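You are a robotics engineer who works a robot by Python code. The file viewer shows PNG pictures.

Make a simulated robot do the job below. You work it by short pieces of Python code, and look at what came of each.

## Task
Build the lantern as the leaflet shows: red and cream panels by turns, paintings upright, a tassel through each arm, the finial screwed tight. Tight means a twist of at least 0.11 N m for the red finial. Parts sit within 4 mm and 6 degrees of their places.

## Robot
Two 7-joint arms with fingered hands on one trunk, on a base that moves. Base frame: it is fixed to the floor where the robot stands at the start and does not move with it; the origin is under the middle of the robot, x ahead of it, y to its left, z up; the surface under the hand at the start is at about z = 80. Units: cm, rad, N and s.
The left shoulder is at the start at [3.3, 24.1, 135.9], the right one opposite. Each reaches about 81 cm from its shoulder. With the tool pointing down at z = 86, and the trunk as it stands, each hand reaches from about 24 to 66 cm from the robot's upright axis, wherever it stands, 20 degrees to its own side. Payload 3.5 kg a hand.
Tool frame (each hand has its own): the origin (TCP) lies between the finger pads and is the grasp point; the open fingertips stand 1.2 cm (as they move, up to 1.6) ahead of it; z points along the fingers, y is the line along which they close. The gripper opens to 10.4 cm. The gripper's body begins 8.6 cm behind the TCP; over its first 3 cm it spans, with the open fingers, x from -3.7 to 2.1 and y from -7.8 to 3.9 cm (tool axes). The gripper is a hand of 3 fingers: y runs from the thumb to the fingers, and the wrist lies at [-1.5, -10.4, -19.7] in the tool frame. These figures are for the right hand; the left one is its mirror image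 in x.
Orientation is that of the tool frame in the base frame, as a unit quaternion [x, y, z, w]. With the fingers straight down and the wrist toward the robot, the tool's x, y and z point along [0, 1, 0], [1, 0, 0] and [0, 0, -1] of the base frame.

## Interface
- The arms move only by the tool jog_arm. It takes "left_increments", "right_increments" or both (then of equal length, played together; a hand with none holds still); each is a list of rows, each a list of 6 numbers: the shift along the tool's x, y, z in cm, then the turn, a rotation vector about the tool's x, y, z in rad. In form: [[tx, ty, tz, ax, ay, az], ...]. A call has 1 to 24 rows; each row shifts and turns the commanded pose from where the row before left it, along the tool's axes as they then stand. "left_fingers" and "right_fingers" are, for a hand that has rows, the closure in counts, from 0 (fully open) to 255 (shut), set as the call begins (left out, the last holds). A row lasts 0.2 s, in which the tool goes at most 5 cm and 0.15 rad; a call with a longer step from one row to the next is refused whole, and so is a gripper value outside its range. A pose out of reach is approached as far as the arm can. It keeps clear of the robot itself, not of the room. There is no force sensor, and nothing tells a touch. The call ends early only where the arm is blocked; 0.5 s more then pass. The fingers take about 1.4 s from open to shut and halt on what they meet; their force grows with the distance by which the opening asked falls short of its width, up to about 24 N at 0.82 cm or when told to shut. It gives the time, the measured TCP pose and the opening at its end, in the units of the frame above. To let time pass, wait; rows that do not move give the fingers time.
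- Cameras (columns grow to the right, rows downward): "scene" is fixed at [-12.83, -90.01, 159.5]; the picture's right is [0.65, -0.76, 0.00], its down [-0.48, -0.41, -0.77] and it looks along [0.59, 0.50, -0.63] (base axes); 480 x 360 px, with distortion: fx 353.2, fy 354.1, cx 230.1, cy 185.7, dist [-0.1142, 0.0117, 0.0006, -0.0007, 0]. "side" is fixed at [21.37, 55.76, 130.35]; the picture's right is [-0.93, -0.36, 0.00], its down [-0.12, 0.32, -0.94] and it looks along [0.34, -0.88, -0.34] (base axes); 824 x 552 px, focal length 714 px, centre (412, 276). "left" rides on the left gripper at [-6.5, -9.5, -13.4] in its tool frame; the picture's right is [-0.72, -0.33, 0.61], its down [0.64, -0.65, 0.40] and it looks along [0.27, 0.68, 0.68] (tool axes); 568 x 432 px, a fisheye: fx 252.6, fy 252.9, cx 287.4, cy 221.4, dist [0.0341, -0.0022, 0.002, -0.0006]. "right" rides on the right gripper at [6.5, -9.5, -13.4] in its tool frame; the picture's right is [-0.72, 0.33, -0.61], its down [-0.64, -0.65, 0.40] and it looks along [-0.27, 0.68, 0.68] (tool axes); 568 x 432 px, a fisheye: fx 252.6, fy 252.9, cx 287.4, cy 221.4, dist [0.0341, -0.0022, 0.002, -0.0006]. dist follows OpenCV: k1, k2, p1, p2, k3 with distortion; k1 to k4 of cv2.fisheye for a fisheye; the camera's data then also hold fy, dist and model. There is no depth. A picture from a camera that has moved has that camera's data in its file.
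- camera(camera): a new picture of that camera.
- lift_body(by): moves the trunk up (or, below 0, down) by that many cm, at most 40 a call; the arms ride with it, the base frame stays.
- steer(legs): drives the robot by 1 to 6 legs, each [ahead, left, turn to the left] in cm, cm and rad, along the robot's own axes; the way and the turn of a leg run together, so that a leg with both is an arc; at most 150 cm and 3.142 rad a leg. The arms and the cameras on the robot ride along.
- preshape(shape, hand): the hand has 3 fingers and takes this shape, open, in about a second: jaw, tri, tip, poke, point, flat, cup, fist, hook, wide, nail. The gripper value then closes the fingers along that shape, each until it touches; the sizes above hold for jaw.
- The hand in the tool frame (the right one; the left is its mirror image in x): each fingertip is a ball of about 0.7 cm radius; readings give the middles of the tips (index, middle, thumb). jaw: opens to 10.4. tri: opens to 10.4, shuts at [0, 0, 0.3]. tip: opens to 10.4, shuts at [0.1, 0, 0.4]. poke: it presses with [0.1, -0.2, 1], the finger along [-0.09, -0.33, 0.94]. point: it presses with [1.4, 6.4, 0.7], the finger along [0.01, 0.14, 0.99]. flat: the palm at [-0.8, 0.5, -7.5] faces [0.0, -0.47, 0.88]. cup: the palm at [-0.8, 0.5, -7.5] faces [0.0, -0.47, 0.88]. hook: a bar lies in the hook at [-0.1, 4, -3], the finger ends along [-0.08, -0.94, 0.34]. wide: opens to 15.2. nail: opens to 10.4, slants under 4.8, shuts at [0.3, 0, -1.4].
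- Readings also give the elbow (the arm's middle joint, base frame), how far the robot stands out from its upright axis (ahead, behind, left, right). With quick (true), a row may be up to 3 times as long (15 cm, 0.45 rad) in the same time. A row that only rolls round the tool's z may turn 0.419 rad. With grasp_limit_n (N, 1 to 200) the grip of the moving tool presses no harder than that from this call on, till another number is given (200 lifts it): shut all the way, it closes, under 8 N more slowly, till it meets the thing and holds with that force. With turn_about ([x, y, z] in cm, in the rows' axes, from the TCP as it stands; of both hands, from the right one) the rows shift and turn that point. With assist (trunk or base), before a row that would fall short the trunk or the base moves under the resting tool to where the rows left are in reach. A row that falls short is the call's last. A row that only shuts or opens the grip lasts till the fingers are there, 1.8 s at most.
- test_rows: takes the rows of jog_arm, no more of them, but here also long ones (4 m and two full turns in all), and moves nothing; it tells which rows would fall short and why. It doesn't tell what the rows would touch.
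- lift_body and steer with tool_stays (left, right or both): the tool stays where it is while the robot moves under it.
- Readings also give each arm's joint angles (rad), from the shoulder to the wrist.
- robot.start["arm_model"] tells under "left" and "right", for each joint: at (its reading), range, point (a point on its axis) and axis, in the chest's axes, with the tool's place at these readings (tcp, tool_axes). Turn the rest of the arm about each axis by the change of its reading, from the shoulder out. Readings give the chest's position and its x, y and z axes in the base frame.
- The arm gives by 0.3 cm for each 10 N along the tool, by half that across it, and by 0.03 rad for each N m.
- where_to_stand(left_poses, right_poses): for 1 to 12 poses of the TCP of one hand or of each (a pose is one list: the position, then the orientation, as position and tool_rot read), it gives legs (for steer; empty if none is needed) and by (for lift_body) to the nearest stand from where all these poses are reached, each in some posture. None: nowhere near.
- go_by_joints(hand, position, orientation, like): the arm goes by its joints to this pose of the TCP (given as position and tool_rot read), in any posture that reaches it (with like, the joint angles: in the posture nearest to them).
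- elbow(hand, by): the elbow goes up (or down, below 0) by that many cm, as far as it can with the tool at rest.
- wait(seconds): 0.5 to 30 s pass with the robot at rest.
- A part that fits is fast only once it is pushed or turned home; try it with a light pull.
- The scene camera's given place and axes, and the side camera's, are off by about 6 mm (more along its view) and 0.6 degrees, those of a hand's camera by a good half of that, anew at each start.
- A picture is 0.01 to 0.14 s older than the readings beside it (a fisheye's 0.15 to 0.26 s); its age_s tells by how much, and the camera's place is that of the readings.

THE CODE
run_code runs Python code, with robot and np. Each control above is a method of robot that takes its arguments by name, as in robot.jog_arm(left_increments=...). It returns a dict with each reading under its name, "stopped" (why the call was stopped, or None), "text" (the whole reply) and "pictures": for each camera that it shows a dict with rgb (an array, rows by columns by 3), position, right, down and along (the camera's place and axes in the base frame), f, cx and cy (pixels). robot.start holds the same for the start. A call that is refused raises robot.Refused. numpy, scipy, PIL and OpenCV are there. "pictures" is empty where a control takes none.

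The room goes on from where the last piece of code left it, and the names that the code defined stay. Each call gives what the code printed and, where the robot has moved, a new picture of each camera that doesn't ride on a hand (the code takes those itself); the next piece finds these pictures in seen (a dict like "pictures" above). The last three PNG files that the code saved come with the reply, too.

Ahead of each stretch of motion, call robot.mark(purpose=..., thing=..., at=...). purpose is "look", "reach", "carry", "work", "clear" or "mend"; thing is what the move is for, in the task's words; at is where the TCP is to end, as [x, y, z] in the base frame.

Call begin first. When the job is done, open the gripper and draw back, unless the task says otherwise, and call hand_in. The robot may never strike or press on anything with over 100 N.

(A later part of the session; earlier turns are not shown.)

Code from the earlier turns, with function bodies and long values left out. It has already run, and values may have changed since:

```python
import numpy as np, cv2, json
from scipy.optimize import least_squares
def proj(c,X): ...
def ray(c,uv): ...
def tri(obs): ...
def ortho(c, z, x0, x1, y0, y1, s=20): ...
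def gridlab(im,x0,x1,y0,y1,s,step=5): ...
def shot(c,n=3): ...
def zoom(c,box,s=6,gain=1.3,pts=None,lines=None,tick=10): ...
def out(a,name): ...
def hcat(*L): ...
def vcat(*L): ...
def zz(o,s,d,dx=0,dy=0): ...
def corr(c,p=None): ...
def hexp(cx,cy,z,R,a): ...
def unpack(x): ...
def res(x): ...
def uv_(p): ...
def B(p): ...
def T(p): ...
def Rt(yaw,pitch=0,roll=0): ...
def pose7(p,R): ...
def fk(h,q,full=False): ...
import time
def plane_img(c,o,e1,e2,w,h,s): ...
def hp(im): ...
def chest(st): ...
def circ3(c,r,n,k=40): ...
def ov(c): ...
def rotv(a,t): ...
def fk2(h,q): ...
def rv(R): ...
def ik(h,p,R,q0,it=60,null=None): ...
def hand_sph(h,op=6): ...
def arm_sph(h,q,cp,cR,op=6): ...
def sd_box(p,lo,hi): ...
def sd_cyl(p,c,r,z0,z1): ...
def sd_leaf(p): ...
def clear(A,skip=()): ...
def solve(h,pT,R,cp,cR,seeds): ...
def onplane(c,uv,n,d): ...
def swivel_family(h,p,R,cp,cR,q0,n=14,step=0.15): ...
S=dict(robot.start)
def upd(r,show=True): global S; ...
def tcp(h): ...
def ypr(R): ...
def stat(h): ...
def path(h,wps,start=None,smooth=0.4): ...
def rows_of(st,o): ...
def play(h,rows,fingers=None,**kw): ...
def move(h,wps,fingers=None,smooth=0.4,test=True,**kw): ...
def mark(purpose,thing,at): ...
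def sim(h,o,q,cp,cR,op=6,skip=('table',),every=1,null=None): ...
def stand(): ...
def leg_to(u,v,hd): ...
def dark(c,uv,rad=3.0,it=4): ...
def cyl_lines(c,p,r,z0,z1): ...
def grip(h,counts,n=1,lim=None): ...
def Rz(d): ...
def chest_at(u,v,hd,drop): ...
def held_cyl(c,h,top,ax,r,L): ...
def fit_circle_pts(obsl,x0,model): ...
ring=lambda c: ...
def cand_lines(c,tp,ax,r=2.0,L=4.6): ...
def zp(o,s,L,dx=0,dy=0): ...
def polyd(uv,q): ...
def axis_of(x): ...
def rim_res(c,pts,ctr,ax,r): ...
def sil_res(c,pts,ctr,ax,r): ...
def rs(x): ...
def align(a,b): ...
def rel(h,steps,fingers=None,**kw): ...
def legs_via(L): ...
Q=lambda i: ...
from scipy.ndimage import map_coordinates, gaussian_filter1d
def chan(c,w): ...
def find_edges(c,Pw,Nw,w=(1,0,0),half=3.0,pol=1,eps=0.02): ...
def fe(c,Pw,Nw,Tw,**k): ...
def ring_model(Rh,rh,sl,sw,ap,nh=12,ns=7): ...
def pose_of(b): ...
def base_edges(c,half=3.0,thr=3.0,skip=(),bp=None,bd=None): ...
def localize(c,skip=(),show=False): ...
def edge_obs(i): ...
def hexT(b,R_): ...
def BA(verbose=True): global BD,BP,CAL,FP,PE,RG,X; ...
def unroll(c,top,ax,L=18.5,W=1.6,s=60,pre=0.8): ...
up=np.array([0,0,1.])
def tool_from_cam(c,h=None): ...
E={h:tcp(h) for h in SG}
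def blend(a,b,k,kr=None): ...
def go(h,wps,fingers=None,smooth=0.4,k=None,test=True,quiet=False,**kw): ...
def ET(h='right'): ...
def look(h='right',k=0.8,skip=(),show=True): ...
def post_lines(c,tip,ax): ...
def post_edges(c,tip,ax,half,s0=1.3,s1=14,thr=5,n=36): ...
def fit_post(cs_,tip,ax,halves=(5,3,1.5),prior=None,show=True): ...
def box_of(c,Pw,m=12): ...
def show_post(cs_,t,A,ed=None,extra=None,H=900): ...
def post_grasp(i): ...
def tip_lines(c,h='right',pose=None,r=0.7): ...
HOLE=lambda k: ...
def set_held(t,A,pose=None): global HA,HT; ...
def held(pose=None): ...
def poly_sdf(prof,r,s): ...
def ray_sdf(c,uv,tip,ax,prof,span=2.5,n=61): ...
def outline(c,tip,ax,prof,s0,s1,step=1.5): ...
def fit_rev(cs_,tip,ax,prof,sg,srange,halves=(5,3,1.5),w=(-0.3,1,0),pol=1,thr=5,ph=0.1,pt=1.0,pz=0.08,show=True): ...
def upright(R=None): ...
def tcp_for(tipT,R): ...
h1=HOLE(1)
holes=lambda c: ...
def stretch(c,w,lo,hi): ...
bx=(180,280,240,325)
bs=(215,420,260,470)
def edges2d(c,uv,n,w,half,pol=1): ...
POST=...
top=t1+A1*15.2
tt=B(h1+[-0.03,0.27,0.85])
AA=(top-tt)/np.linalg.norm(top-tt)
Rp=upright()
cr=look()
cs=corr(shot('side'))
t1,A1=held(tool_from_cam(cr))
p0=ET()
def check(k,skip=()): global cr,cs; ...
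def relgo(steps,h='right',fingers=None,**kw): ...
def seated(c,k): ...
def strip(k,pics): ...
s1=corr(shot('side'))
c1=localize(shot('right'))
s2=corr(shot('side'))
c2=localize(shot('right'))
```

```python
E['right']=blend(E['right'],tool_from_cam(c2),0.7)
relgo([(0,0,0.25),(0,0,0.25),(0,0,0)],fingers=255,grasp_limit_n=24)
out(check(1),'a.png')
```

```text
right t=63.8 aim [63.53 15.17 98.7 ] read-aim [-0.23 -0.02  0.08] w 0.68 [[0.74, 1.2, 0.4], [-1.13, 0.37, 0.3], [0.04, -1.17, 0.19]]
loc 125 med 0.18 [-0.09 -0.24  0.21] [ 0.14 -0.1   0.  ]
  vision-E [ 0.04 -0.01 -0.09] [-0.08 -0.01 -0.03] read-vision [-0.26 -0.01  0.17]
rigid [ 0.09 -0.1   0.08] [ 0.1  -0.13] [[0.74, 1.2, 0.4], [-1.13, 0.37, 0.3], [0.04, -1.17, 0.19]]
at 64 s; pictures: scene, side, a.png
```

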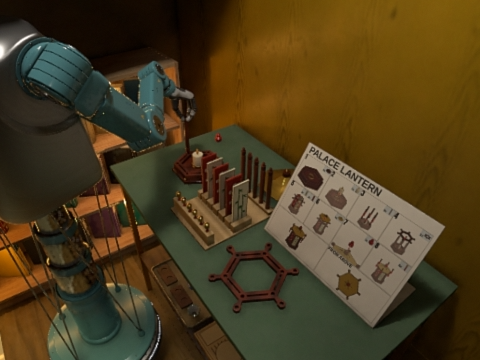

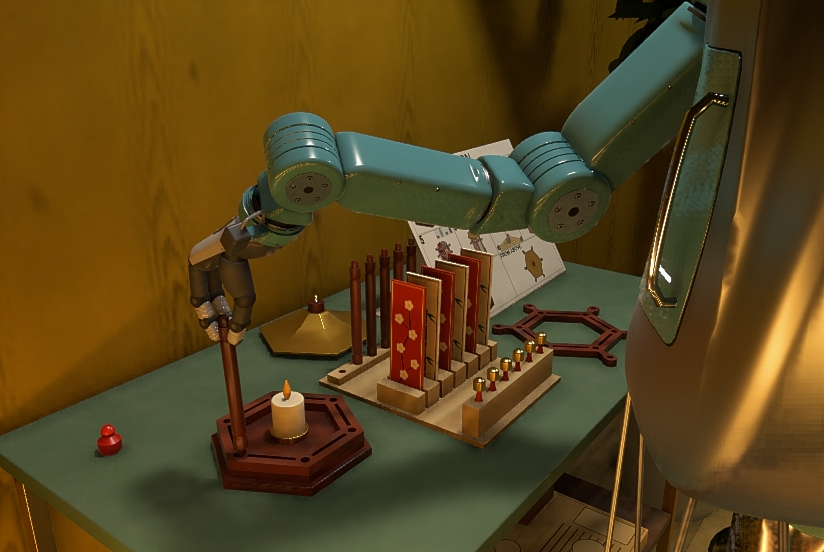

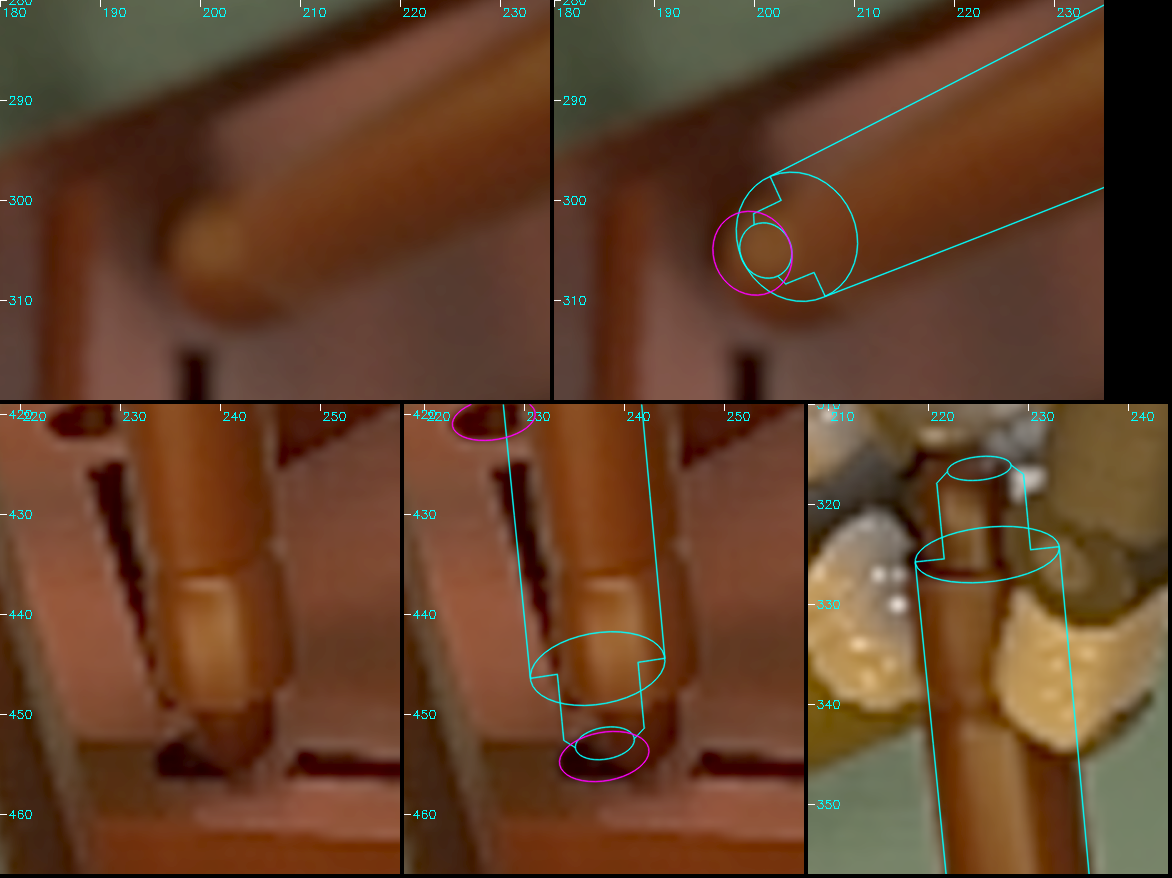

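```python
def grad_imgs(c):
    if 'gr' not in c:
        G=[]
        for ww in ((.6,0,0),(0,1,0),(0,0,1.3)):
            im=cv2.GaussianBlur(chan(c,ww),(0,0),0.6); G.append((cv2.Sobel(im,cv2.CV_32F,1,0,ksize=3)/8,cv2.Sobel(im,cv2.CV_32F,0,1,ksize=3)/8))
        c['gr']=G
    return c['gr']
def edge_score(c,uv,n,sat=7.):
    d=0
    for gx,gy in grad_imgs(c):
        co=[uv[...,1],uv[...,0]]; a=map_coordinates(gx,co,order=1,mode='nearest'); b=map_coordinates(gy,co,order=1,mode='nearest'); d=d+(a*n[...,0]+b*n[...,1])**2
    return np.tanh(np.sqrt(d)/sat)
def coarse(cs_,tip,ax,prof,sg,srange,rad=0.9,step=0.06):
    a=np.cross(ax,[0,1,0]); a/=np.linalg.norm(a); b=np.cross(ax,a); gr=np.arange(-rad,rad+1e-6,step); GA,GB=np.meshgrid(gr,gr,indexing='ij'); sc_=np.zeros(GA.shape)
    for c in cs_:
        uv,n=outline(c,tip,ax,prof,*srange,step=1.2); d=ray(c,uv); w=c['position']-tip; dp=d-(d@ax)[:,None]*ax; wp=w-(w@ax)*ax
        Y=c['position']+d*(-(dp@wp)/(dp*dp).sum(1))[:,None]; k=np.clip((sg-(Y-tip)@ax)/sg,0,1)[:,None]
        Ja=(proj(c,Y+0.1*a)-uv)*10*k; Jb=(proj(c,Y+0.1*b)-uv)*10*k
        U=uv+GA[...,None,None]*Ja+GB[...,None,None]*Jb; wt=k[:,0]**2
        sc_+=(edge_score(c,U,n)*wt).sum(-1)/wt.sum()
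    i=np.unravel_index(sc_.argmax(),sc_.shape); hd=tip+ax*sg; A=hd-(tip+GA[i]*a+GB[i]*b); A/=np.linalg.norm(A)
    return hd-sg*A,A,sc_
def meas_post(rad=0.9,cams_=None,pz=0.06):
    t1,A1=held(tool_from_cam(cr)); L=cams_ or [cr,cs]
    t2,A2,sc_=coarse(L,t1,A1,POST,15.2,(0,13.5),rad); print('  coarse',T(t2-t1),'%.2f'%sc_.max())
    t2,A2,ed=fit_rev(L,t2,A2,POST,15.2,(0,13.5),halves=(1.5,1.2),w=None,thr=4,pz=pz,ph=0.06)
    set_held(t2,A2,tool_from_cam(cr)); return t2,A2
def view_post(k):
    t1,A1=held(tool_from_cam(cr)); print('rel hole',T(t1)-HOLE(k),np.degrees(T(A1)[:2]))
    u1=proj(cr,t1)[0]; u2=proj(cs,t1)[0]; bx=np.r_[u1-[15,22],u1+[35,15]]; bs=np.r_[u2-[16,28],u2+[16,16]]; u3=proj(cs,t1+16*A1)[0]; bt=np.r_[u3-[16,15],u3+[16,29]]
    return vcat(hcat(zoom(cr,bx,9,1.6),zoom(cr,bx,9,1.6,lines=post_lines(cr,t1,A1)+holes(cr))),hcat(zoom(cs,bs,9,1.6),zoom(cs,bs,9,1.6,lines=post_lines(cs,t1,A1)+holes(cs)),zoom(cs,bt,9,1.6,lines=post_lines(cs,t1,A1))))
t0=time.time(); meas_post(); print(time.time()-t0)
out(view_post(1),'a.png')
```

```text
coarse [-0.48 -0.07  0.01] 1.57
  tip [63.26 14.87 83.1 ] tilt [0.37 1.81] n [99, 156] shift [-0.04  0.1   0.24 -0.43  0.01  0.01  0.04] sd [0.03 0.03 0.05]
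10.022519826889038
rel hole [-0.32 -0.25  0.12] [0.37 1.81]
at 64 s; pictures: a.png
```

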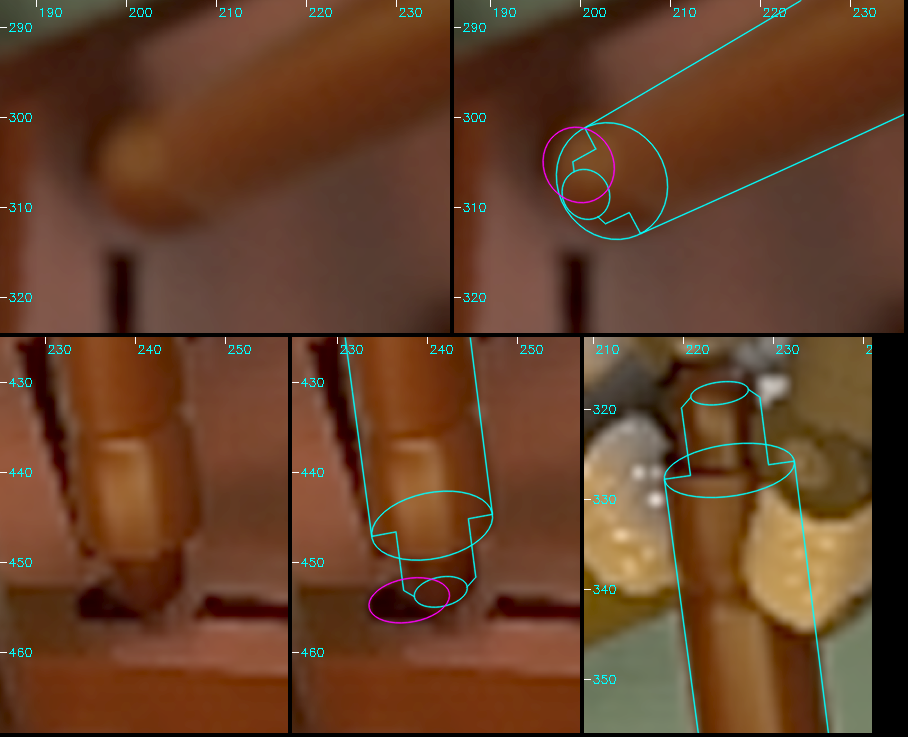

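```python
def rob(r): return np.sign(r)*np.sqrt(np.log1p(r*r))
def fit_rev(cs_,tip,ax,prof,sg,srange,halves=(5,3,1.5),w=(-0.3,1,0),pol=1,thr=5,ph=0.1,pt=1.0,pz=0.08,show=True):
    a=np.cross(ax,[0,1,0]); a/=np.linalg.norm(a); b=np.cross(ax,a); top0=tip+ax*sg; x=np.zeros(5+len(cs_))
    def mk(x):
        tp=tip+x[0]*a+x[1]*b; hd=top0+x[2]*a+x[3]*b; A=(hd-tp)/np.linalg.norm(hd-tp); return hd-(sg-x[4])*A,A
    for half in halves:
        ed=[];F0=[];J=[]
        t,A=mk(x)
        for j,c in enumerate(cs_):
            uv,n=outline(c,t,A,prof,*srange); e,bb=edges2d(c,uv,n,w,half if c['name']!='scene' else min(half,2),pol); e=e[bb>thr]; ed.append(e)
            if not len(e): continue
            f0=ray_sdf(c,e,t,A,prof); Jc=np.zeros((len(e),len(x))); Jc[:,5+j]=-1
            for k in range(5):
                d=np.zeros(len(x)); d[k]=0.03; Jc[:,k]=(ray_sdf(c,e,*mk(x+d),prof)-ray_sdf(c,e,*mk(x-d),prof))/0.06
            sg_=0.3 if c['name']=='scene' else 0.07; F0.append((f0-x[5+j])/sg_); J.append(Jc/sg_)
        F0=np.concatenate(F0); J=np.vstack(J); x1=x.copy()
        f=lambda x:np.r_[0.6*rob(F0+J@(x-x1)),x[2:4]/ph,x[:2]/pt,x[4]/pz,x[5:]/0.02]
        s=least_squares(f,x); x=s.x
    cov=np.linalg.inv(s.jac.T@s.jac); t,A=mk(x)
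    if show: print('  tip',T(t),'tilt',np.degrees(T(A)[:2]),'n',[len(e) for e in ed],'shift',x,'sd',np.sqrt(np.diag(cov))[[0,1,4]])
    return t,A,ed
p_,R_=tool_from_cam(cr); hd=p_+R_@np.array([-0.2,0.08,0.33]); print('head in tool',HT+15.2*HA, R_.T@(t1+15.2*A1-p_))
set_held(t1+(np.array(0.)),A1,tool_from_cam(cr)) if False else None
hdw=p_+R_@np.array([-0.15,0.12,0.32]); tt=B(HOLE(1)+[-0.4,-0.15,0.1]); AA=(hdw-tt)/np.linalg.norm(hdw-tt); set_held(hdw-15.2*AA,AA,(p_,R_))
t0=time.time(); meas_post(0.4); print(time.time()-t0,HT+15.2*HA)
out(view_post(1),'a.png')
```

```text
head in tool [ 0.2  -0.22  0.3 ] [0.02 0.   0.19]
  coarse [ 0.06 -0.07 -0.  ] 1.58
  tip [63.24 14.89 83.11] tilt [1.84 0.73] n [101, 156] shift [ 0.01  0.02 -0.05 -0.07  0.01  0.01  0.03] sd [0.04 0.05 0.05]
3.533172369003296 [-0.07  0.15  0.31]
rel hole [-0.34 -0.23  0.12] [1.84 0.73]
at 64 s; pictures: a.png
```

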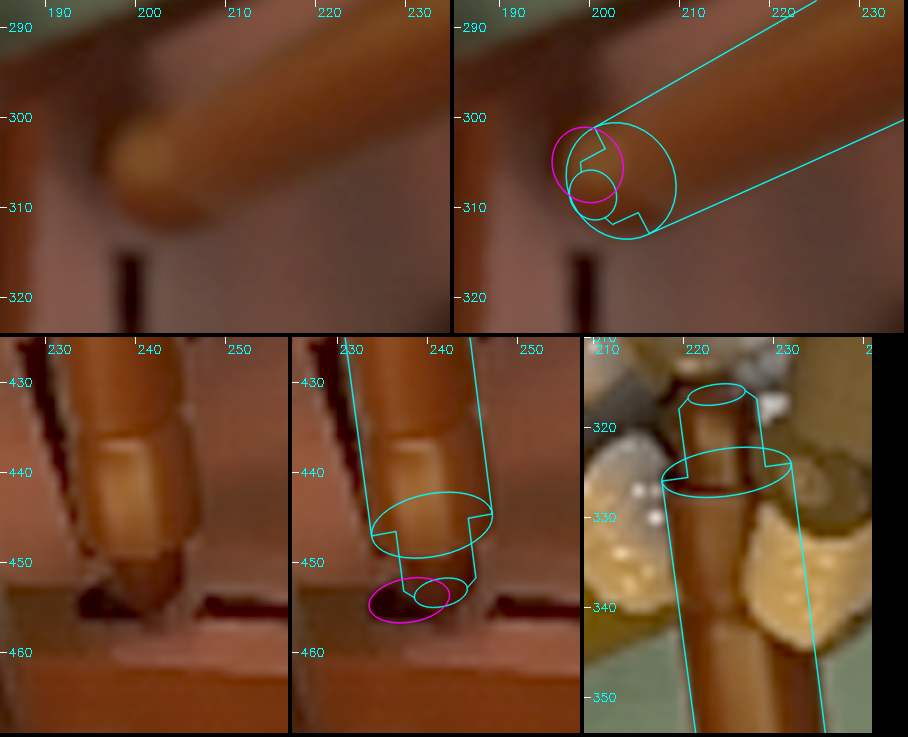

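```python
hdw=p_+R_@np.array([-0.2,0.22,0.30]); tt=B(HOLE(1)+[-0.45,-0.14,0.12]); AA=(hdw-tt)/np.linalg.norm(hdw-tt); set_held(tt,AA,(p_,R_))
Rp=upright()
go('right',[(tcp_for(h1+[0,0,0.2],Rp),Rp,0.5)])
cr=look(); cs=corr(shot('side'))
out(view_post(1),'a.png')
```

```text
right t=64.9 aim [63.34 15.32 98.69] read-aim [-0.24 -0.07  0.17] [-0.13 -0.29 -0.11] w 0.68 q [ 0.67 -0.02 -0.75  1.36 -0.24 -1.5   1.06] elb [ 38.12 -10.49 112.75]
loc 129 med 0.15 [-0.14 -0.03  0.1 ] [ 0.07 -0.16 -0.03]
  vision-E [-0.09  0.04  0.01] [-0.05 -0.26 -0.01] read-vision [-0.14 -0.1   0.15]
rel hole [-0.03  0.02  0.22] [-0.27  0.06]
at 65 s; pictures: scene, side, a.png
```

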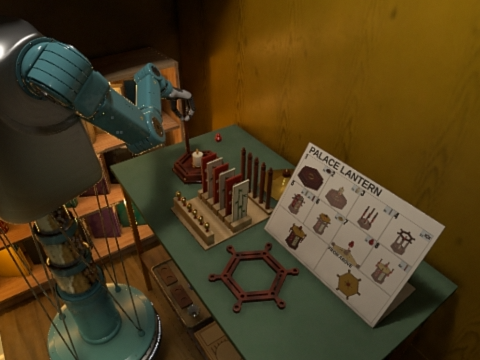

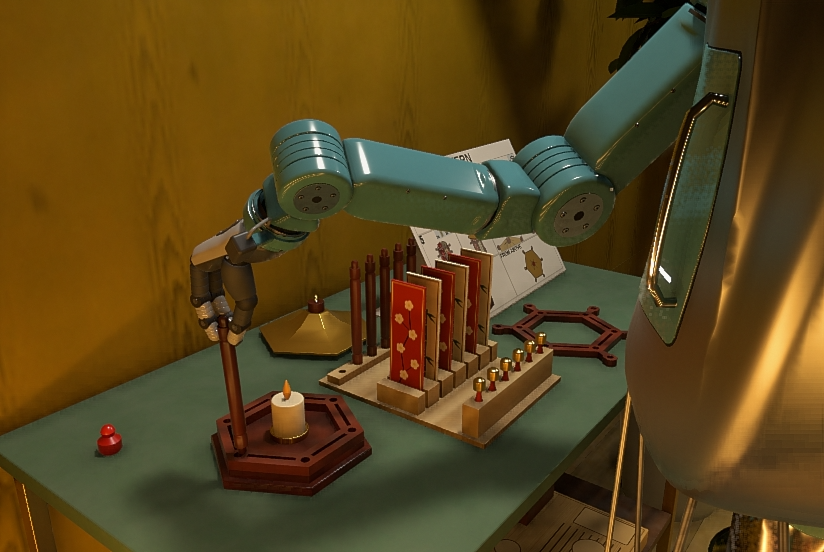

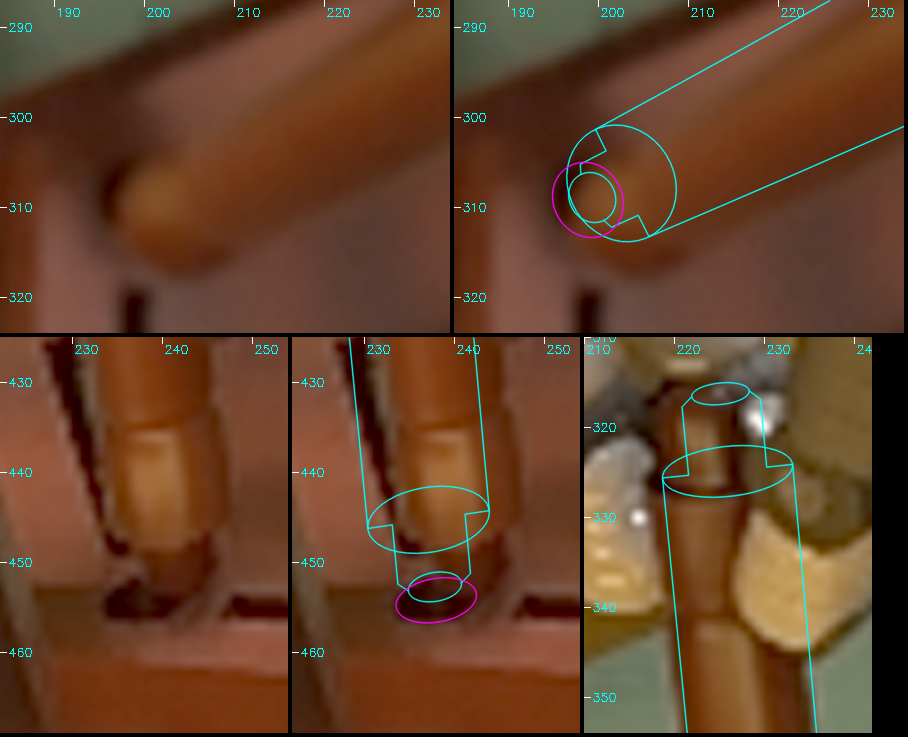

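```python
t2,A2=meas_post(0.7); print(T(t2)-h1)
p0=ET(); d=h1+[0,0,0.3]-T(t2)
go('right',[(p0+d,None,0.5)],fingers=255,grasp_limit_n=7)
cr=look(); cs=corr(shot('side')); print(S['right_fingertips'])
a0=view_post(1)
t2,A2=meas_post(0.7)
out(hcat(a0,view_post(1)),'a.png')
```

```text
coarse [-0.3  -0.35  0.01] 1.58
  tip [63.26 14.76 83.2 ] tilt [1.09 1.85] n [104, 150] shift [ 0.    0.03 -0.09 -0.08 -0.01  0.01  0.02] sd [0.05 0.05 0.05]
[-0.32 -0.36  0.21]
right t=66.0 aim [63.57 15.71 98.79] read-aim [-0.22 -0.14  0.17] [-0.11  0.09 -0.1 ] w 0.73 q [ 0.68 -0.03 -0.75  1.33 -0.24 -1.49  1.06] elb [ 38.23  -9.76 113.2 ]
loc 143 med 0.18 [-0.08 -0.07  0.25] [ 0.11 -0.11  0.04]
  vision-E [ 0.04 -0.03 -0.04] [-0.14 -0.15 -0.01] read-vision [-0.24 -0.1   0.2 ]
[[0.61, 1.36, 0.4], [-1.15, 0.67, 0.39], [0.24, -1.25, 0.31]]
rel hole [ 0.07 -0.08  0.27] [1.   1.98]
  coarse [ 0.65  0.28 -0.  ] 1.53
  tip [64.4  15.3  83.23] tilt [-1.74  1.13] n [71, 157] shift [-0.09  0.04 -0.03 -0.03 -0.02 -0.01  0.03] sd [0.05 0.06 0.05]
rel hole [0.82 0.18 0.25] [-1.74  1.13]
at 66 s; pictures: scene, side, a.png
```

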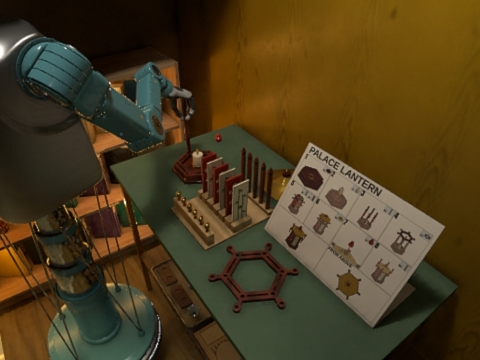

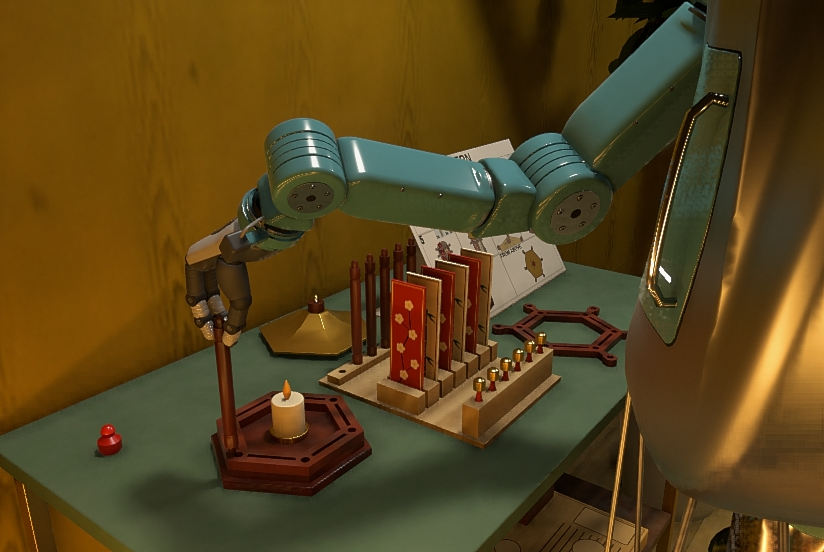

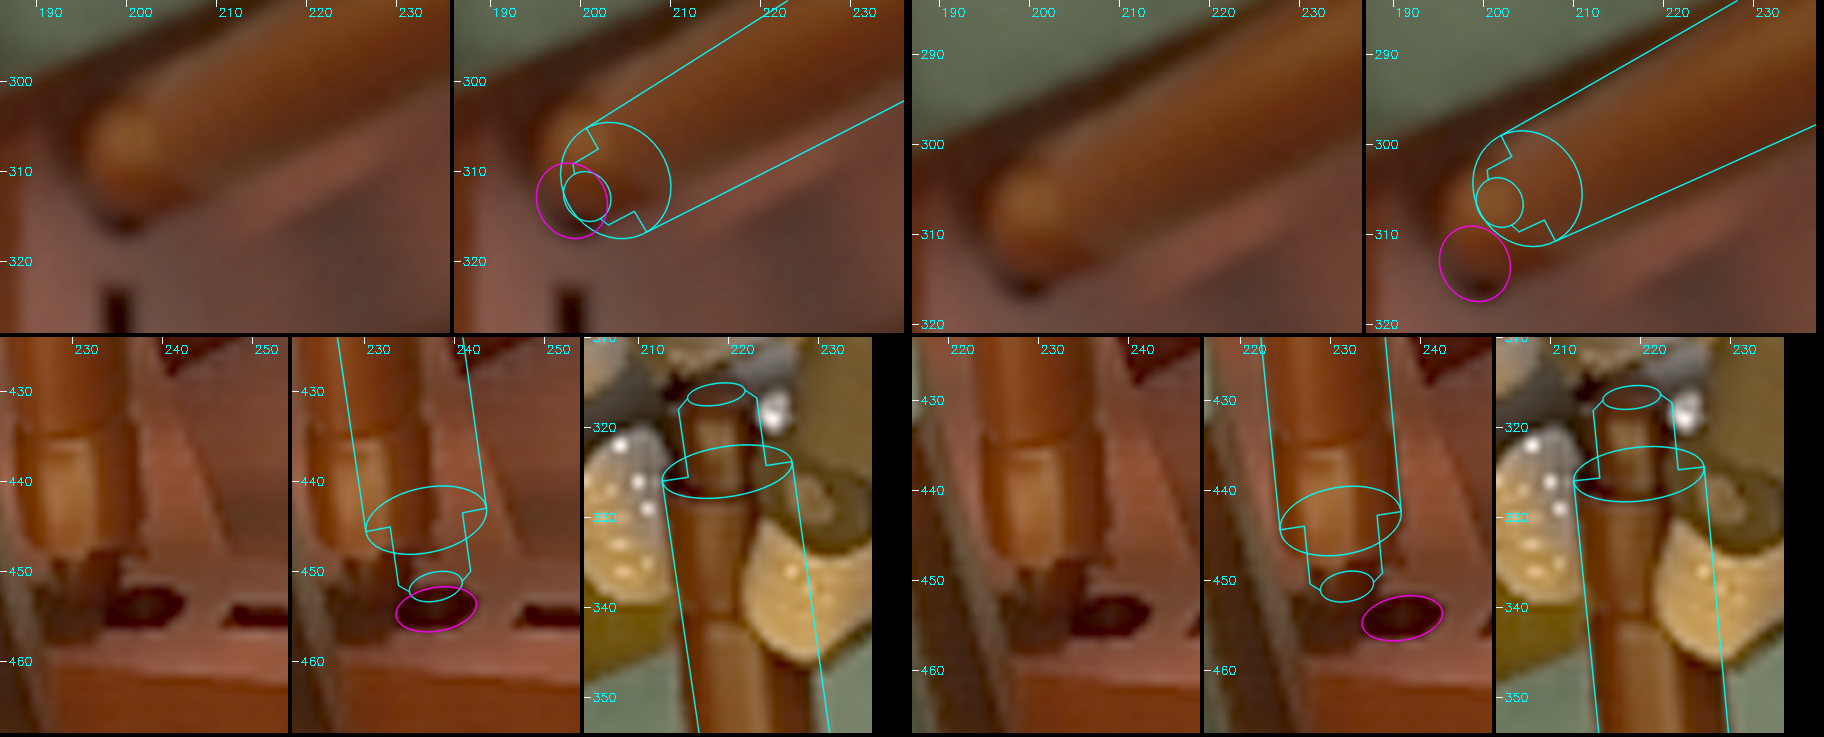

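```python
a0=view_post(1)
cr=look(); cs=corr(shot('side')); print(cr['age_s'],cs['age_s'])
t2,A2=meas_post(0.7)
out(hcat(a0,view_post(1)),'a.png')
```

```text
rel hole [0.82 0.18 0.25] [-1.74  1.13]
loc 143 med 0.16 [-0.09 -0.05  0.25] [ 0.14 -0.07  0.07]
  vision-E [-0.   -0.02 -0.01] [-0.02 -0.08 -0.02] read-vision [-0.23 -0.09  0.2 ]
0.174 0.083
  coarse [-0.01 -0.02  0.  ] 1.50
  tip [64.43 15.27 83.22] tilt [-1.88  1.25] n [60, 148] shift [-0.05  0.01 -0.01 -0.01 -0.01 -0.01  0.03] sd [0.06 0.08 0.06]
rel hole [0.85 0.15 0.23] [-1.88  1.25]
at 66 s; pictures: a.png
```

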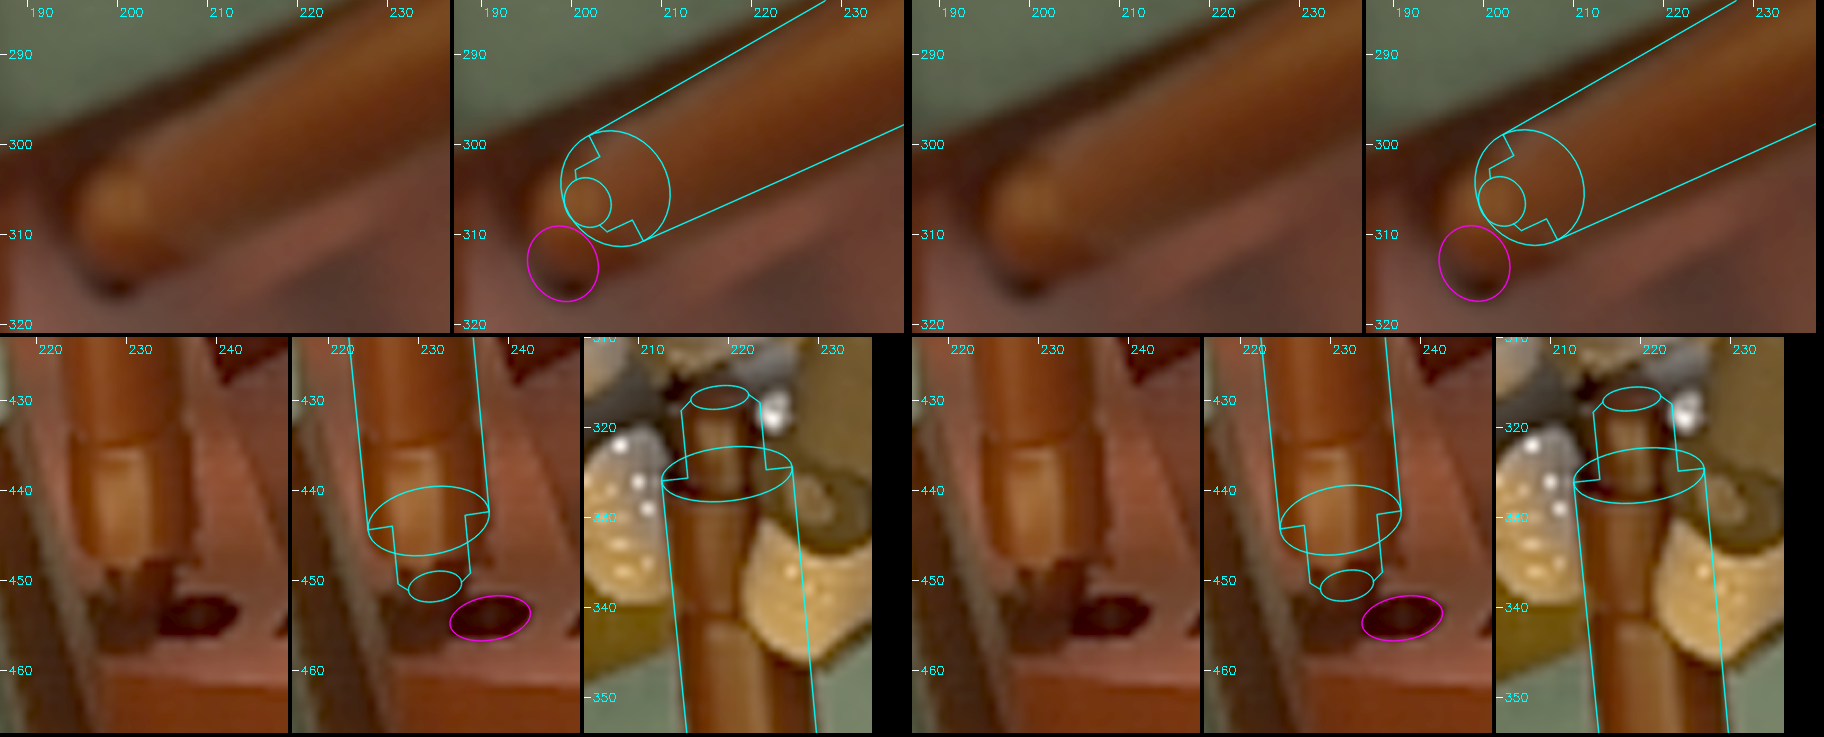

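```python
upd(robot.wait(seconds=0.5))
cr=look(); cs=corr(shot('side')); print(S['right_fingertips'])
a0=view_post(1)
t2,A2=meas_post(0.7)
out(hcat(a0,view_post(1)),'a.png')
```

```text
loc 156 med 0.15 [-0.08 -0.15  0.22] [ 0.09 -0.19  0.04]
  vision-E [0.03 0.08 0.06] [0.07 0.07 0.05] read-vision [-0.26 -0.16  0.17]
[[0.64, 1.14, 0.4], [-1.15, 0.67, 0.39], [0.11, -1.28, 0.24]]
rel hole [0.86 0.26 0.29] [-1.8   1.17]
  coarse [-0.13  0.19 -0.01] 1.59
  tip [64.29 15.54 83.27] tilt [-1.6   0.21] n [93, 139] shift [ 0.02  0.03  0.11  0.07 -0.01  0.02  0.02] sd [0.04 0.05 0.05]
rel hole [0.71 0.42 0.28] [-1.6   0.21]
at 66 s; pictures: scene, side, a.png
```

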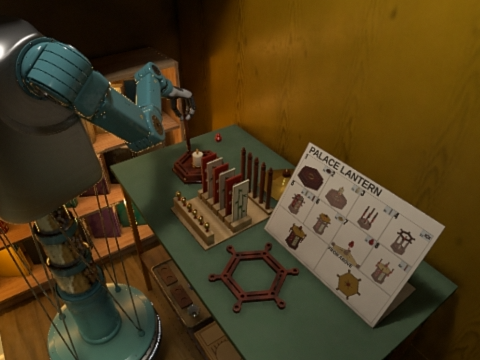

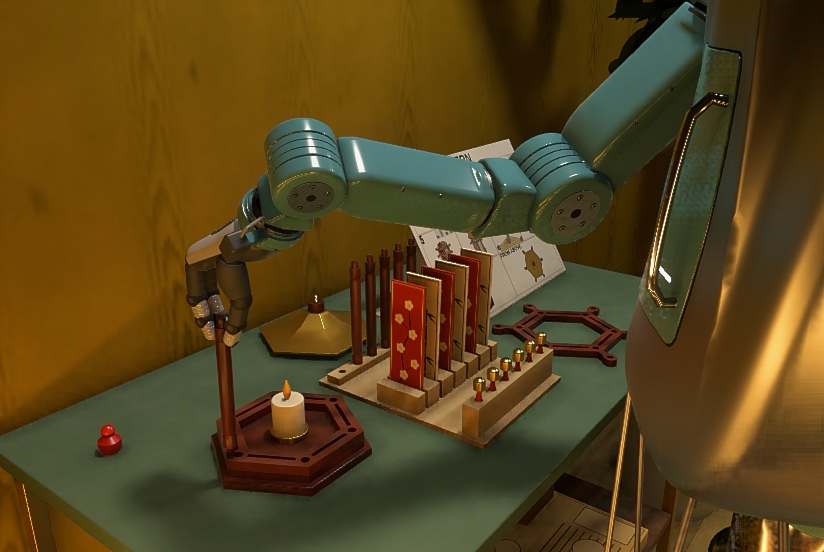

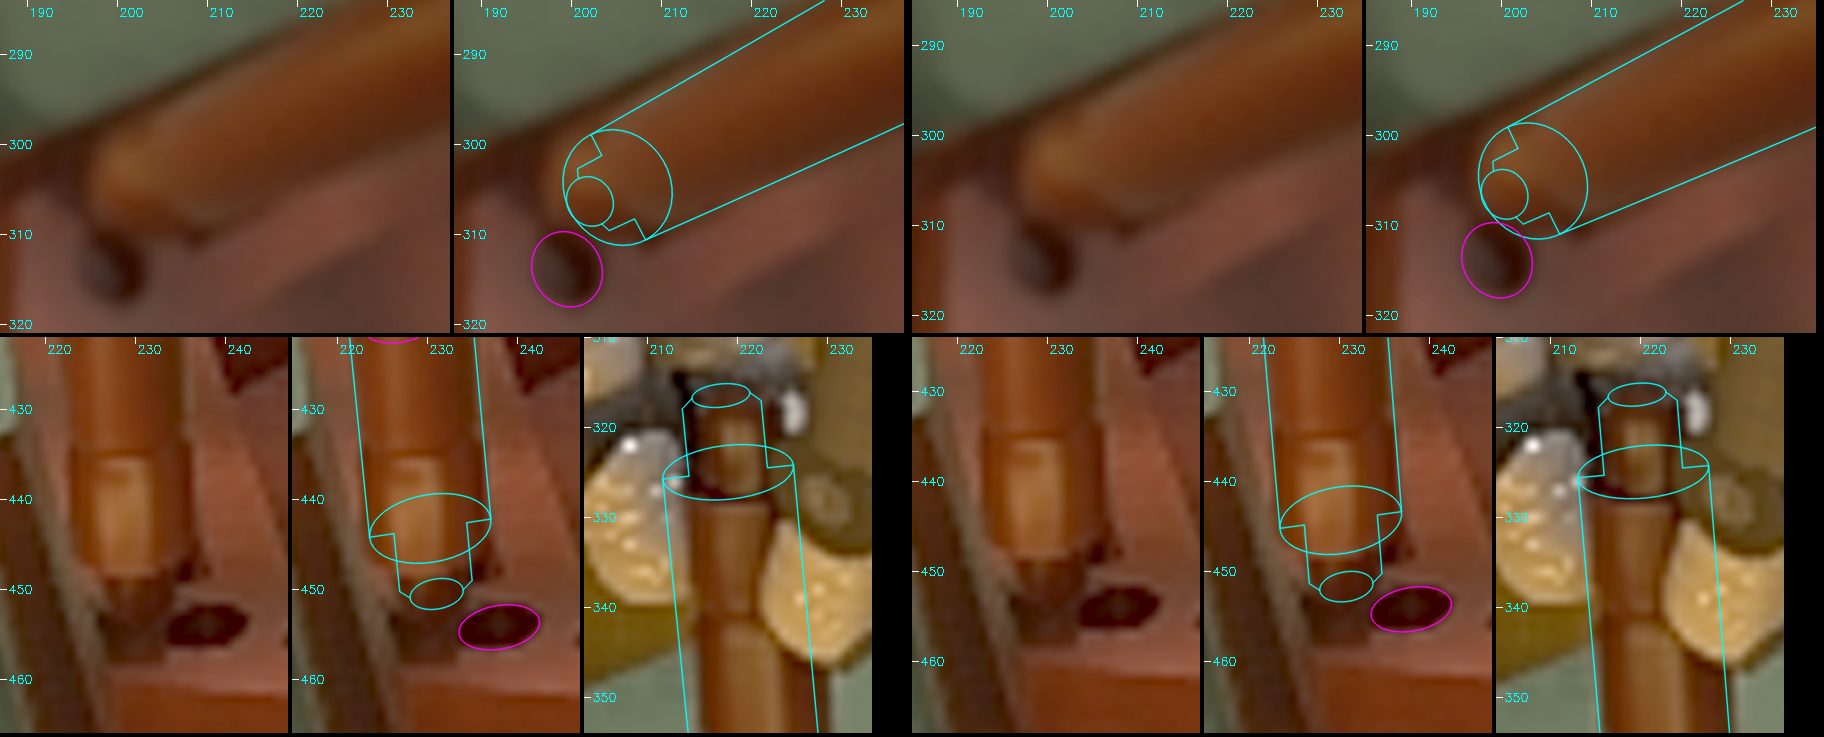

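```python
_go=go
def go(h,wps,fingers=None,smooth=0.4,k=None,test=True,quiet=False,still=0,**kw):
    st,o=path(h,wps,start=E[h],smooth=smooth); o=o+[o[-1]]*still; rows=rows_of(st,o)
    if test and len(rows)<=24:
        t=robot.test_rows(**{h+'_increments':rows})['text']
        if 'fall short' in t: print('NOT MOVED',t); raise RuntimeError('short')
    r=play(h,rows,fingers,**kw); m=tcp(h); pred=o[-1]
    L=sum(np.linalg.norm(x[:3])+15*np.linalg.norm(x[3:]) for x in rows)
    if k is None: k=float(np.clip(L/100,0.0,0.3))
    if r.get('stopped'): E[h]=m; stat(h); raise RuntimeError('stopped')
    E[h]=blend(pred,(m[0]-B(BIAS[h]),m[1]),k)
    if not quiet: print(h,'t=%.1f'%S['clock'],'aim',T(pred[0]),'read-aim',T(m[0]-pred[0]),np.degrees(T(rv(m[1]@pred[1].T))),'w',S[h+'_gripper_width'],'q',np.array(S[h+'_joint angles']),'elb',T(S[h+'_elbow']))
    return r
BIAS={'right':np.array([-0.22,-0.08,0.15]),'left':np.zeros(3)}
Rp=upright()
go('right',[(tcp_for(h1+[0.02,-0.02,0.22],Rp),Rp,0.5)],still=1)
cr=look(); cs=corr(shot('side'))
a0=view_post(1)
t2,A2=meas_post(0.4)
out(hcat(a0,view_post(1)),'a.png')
```

```text
right t=67.8 aim [63.36 15.26 98.78] read-aim [-0.24 -0.12  0.09] [-0.14  0.25 -0.02] w 0.76 q [ 0.68 -0.01 -0.75  1.35 -0.2  -1.51  1.05] elb [ 38.58 -10.39 113.16]
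loc 125 med 0.19 [-0.02 -0.05 -0.01] [ 0.12 -0.1   0.11]
  vision-E [-0.12  0.03 -0.03] [0.08 0.11 0.02] read-vision [-0.12 -0.15  0.12]
rel hole [-0.13  0.03  0.19] [ 0.12 -0.08]
  coarse [-0.12  0.13  0.  ] 1.58
  tip [63.43 15.23 83.19] tilt [ 0.07 -0.45] n [99, 153] shift [-0.08  0.08  0.04  0.01  0.01  0.01  0.02] sd [0.05 0.05 0.05]
rel hole [-0.15  0.11  0.21] [ 0.07 -0.45]
at 68 s; pictures: scene, side, a.png
```

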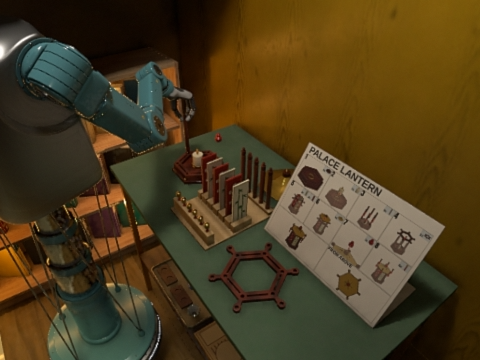

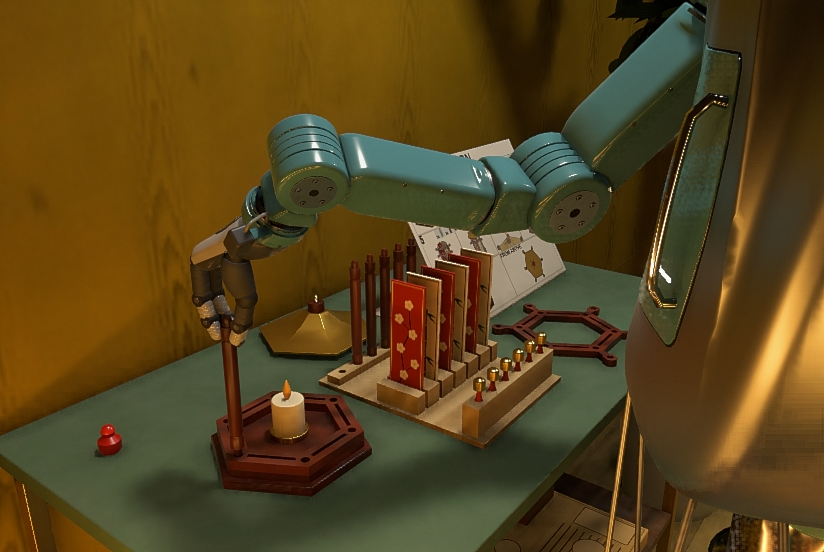

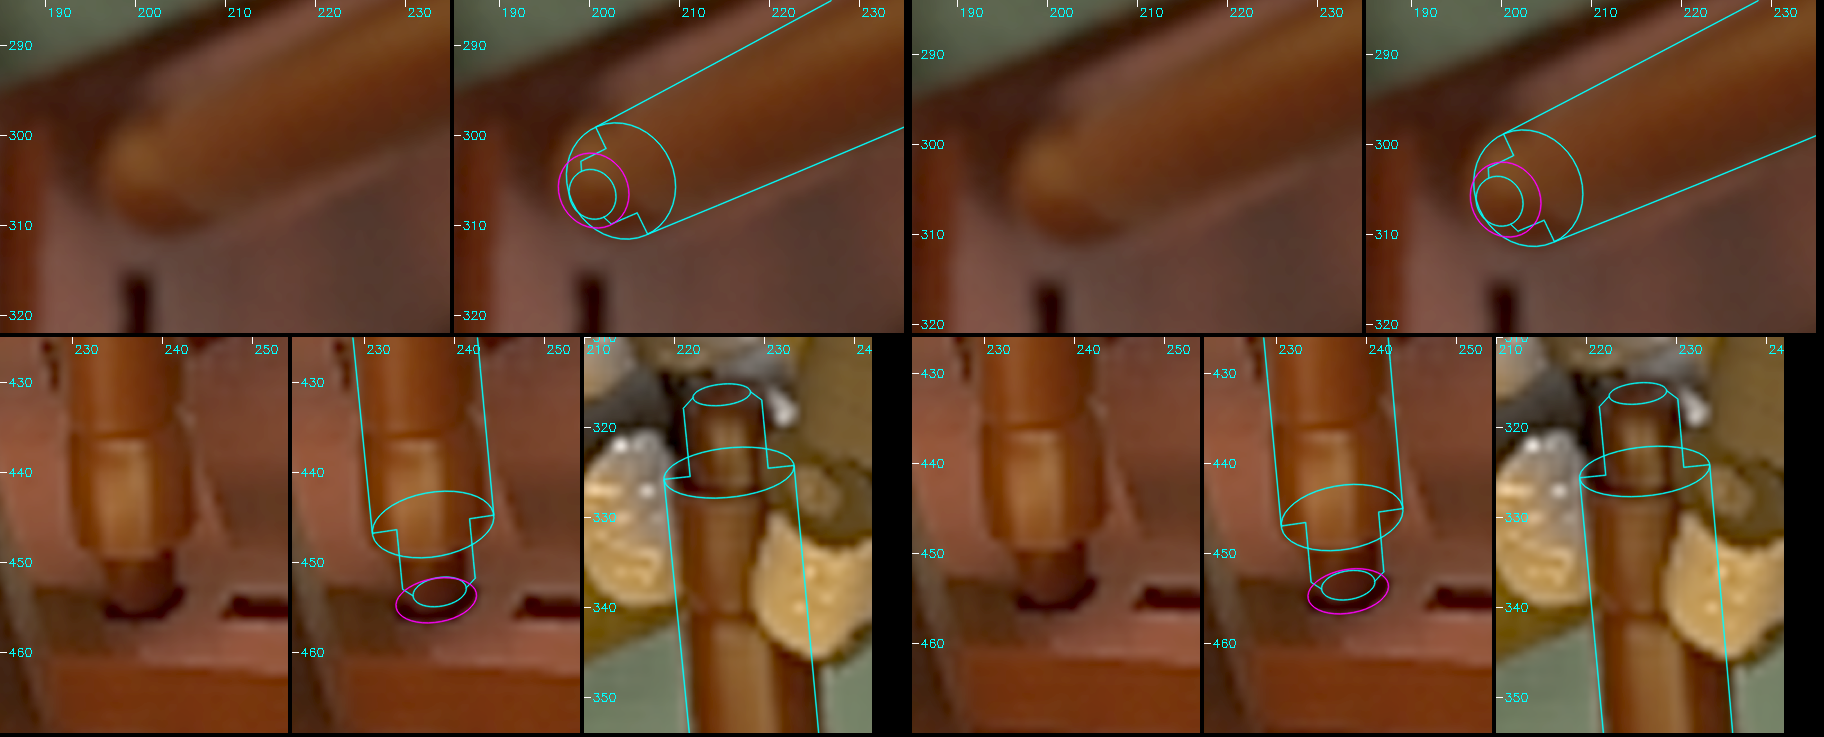

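```python
p0=ET(); d=np.array([0.12,-0.08,0])
go('right',[(p0+d+[0,0,-0.1],None,0.3),(p0+d+[0,0,-0.9],None,0.35)])
cr=look(); cs=corr(shot('side'))
out(view_post(1),'a.png')
```

```text
right t=69.2 aim [63.38 15.2  97.85] read-aim [-0.07 -0.16  0.18] [-0.21  0.16 -0.04] w 0.69 q [ 0.68 -0.01 -0.75  1.33 -0.2  -1.48  1.06] elb [ 38.31 -10.31 112.59]
loc 127 med 0.20 [-0.04 -0.27  0.17] [ 0.08 -0.16  0.02]
  vision-E [ 0.04 -0.02  0.  ] [-0.03  0.03 -0.06] read-vision [-0.11 -0.14  0.17]
rel hole [ 0.03 -0.01 -0.68] [ 0.08 -0.4 ]
at 69 s; pictures: scene, side, a.png
```

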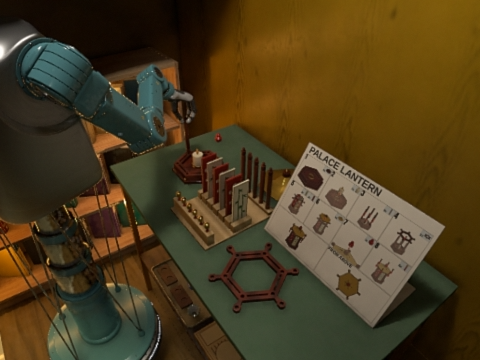

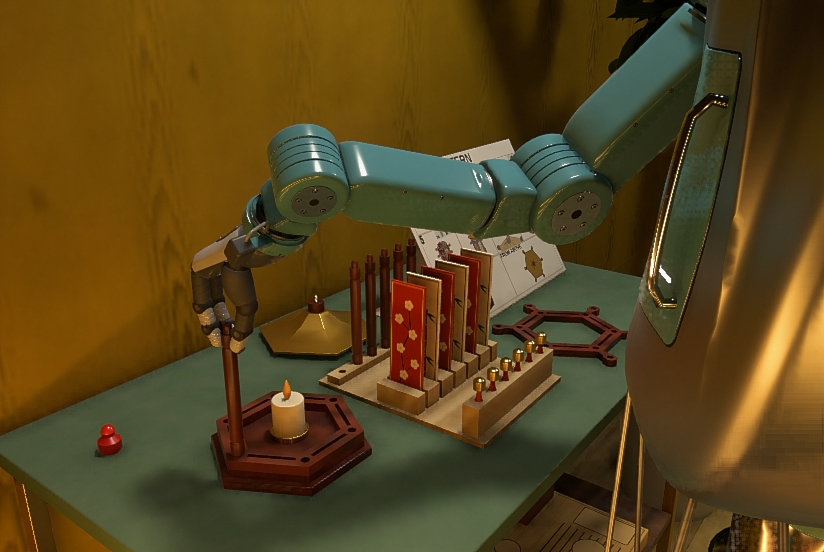

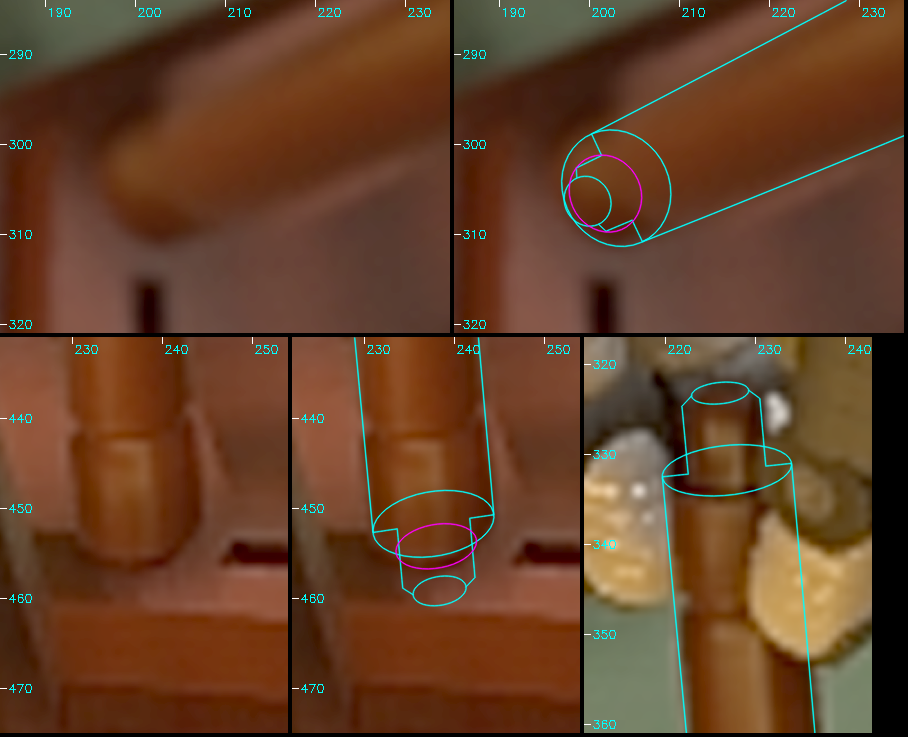

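```python
relgo([(0,0,-0.3),(0,0,-0.3),(0,0,-0.3),(0,0,-0.3),(0,0,0)],fingers=255,grasp_limit_n=22)
s1=corr(shot('side')); c1=localize(shot('right')); z1=T(tool_from_cam(c1)[0]); print('hand',z1)
up_=z1[2]-ET()[2]
relgo([(0,0,up_/2),(0,0,up_/2-0.05),(0,0,0),(0,0,0)],fingers=255,grasp_limit_n=1)
s2=corr(shot('side'))
relgo([(0,0,0.2),(0,0,0.2),(0,0,0.2)])
s3=corr(shot('side')); c2=localize(shot('right')); print('hand',T(tool_from_cam(c2)[0]))
out(strip(1,[s1,s2,s3]),'a.png')
```

```text
right t=70.6 aim [63.41 15.19 96.66] read-aim [-0.05 -0.05  0.26] w 0.27 [[0.74, 0.49, 0.19], [-1.28, 0.69, 0.4], [-0.19, 0.14, -0.19]]
hand [63.41 15.25 97.03]
right t=71.8 aim [63.41 15.19 96.98] read-aim [-0.12 -0.07  0.17] w 0.02 [[0.65, 0.42, 0.29], [-1.3, 1.06, 0.69], [-0.06, -0.71, 0.14]]
right t=72.8 aim [63.41 15.19 97.58] read-aim [-0.12 -0.19  0.18] w 0.04 [[0.68, 0.54, 0.28], [-1.3, 1.06, 0.69], [-0.02, -0.78, 0.25]]
hand [63.36 15.15 97.39]
at 73 s; pictures: scene, side, a.png
```

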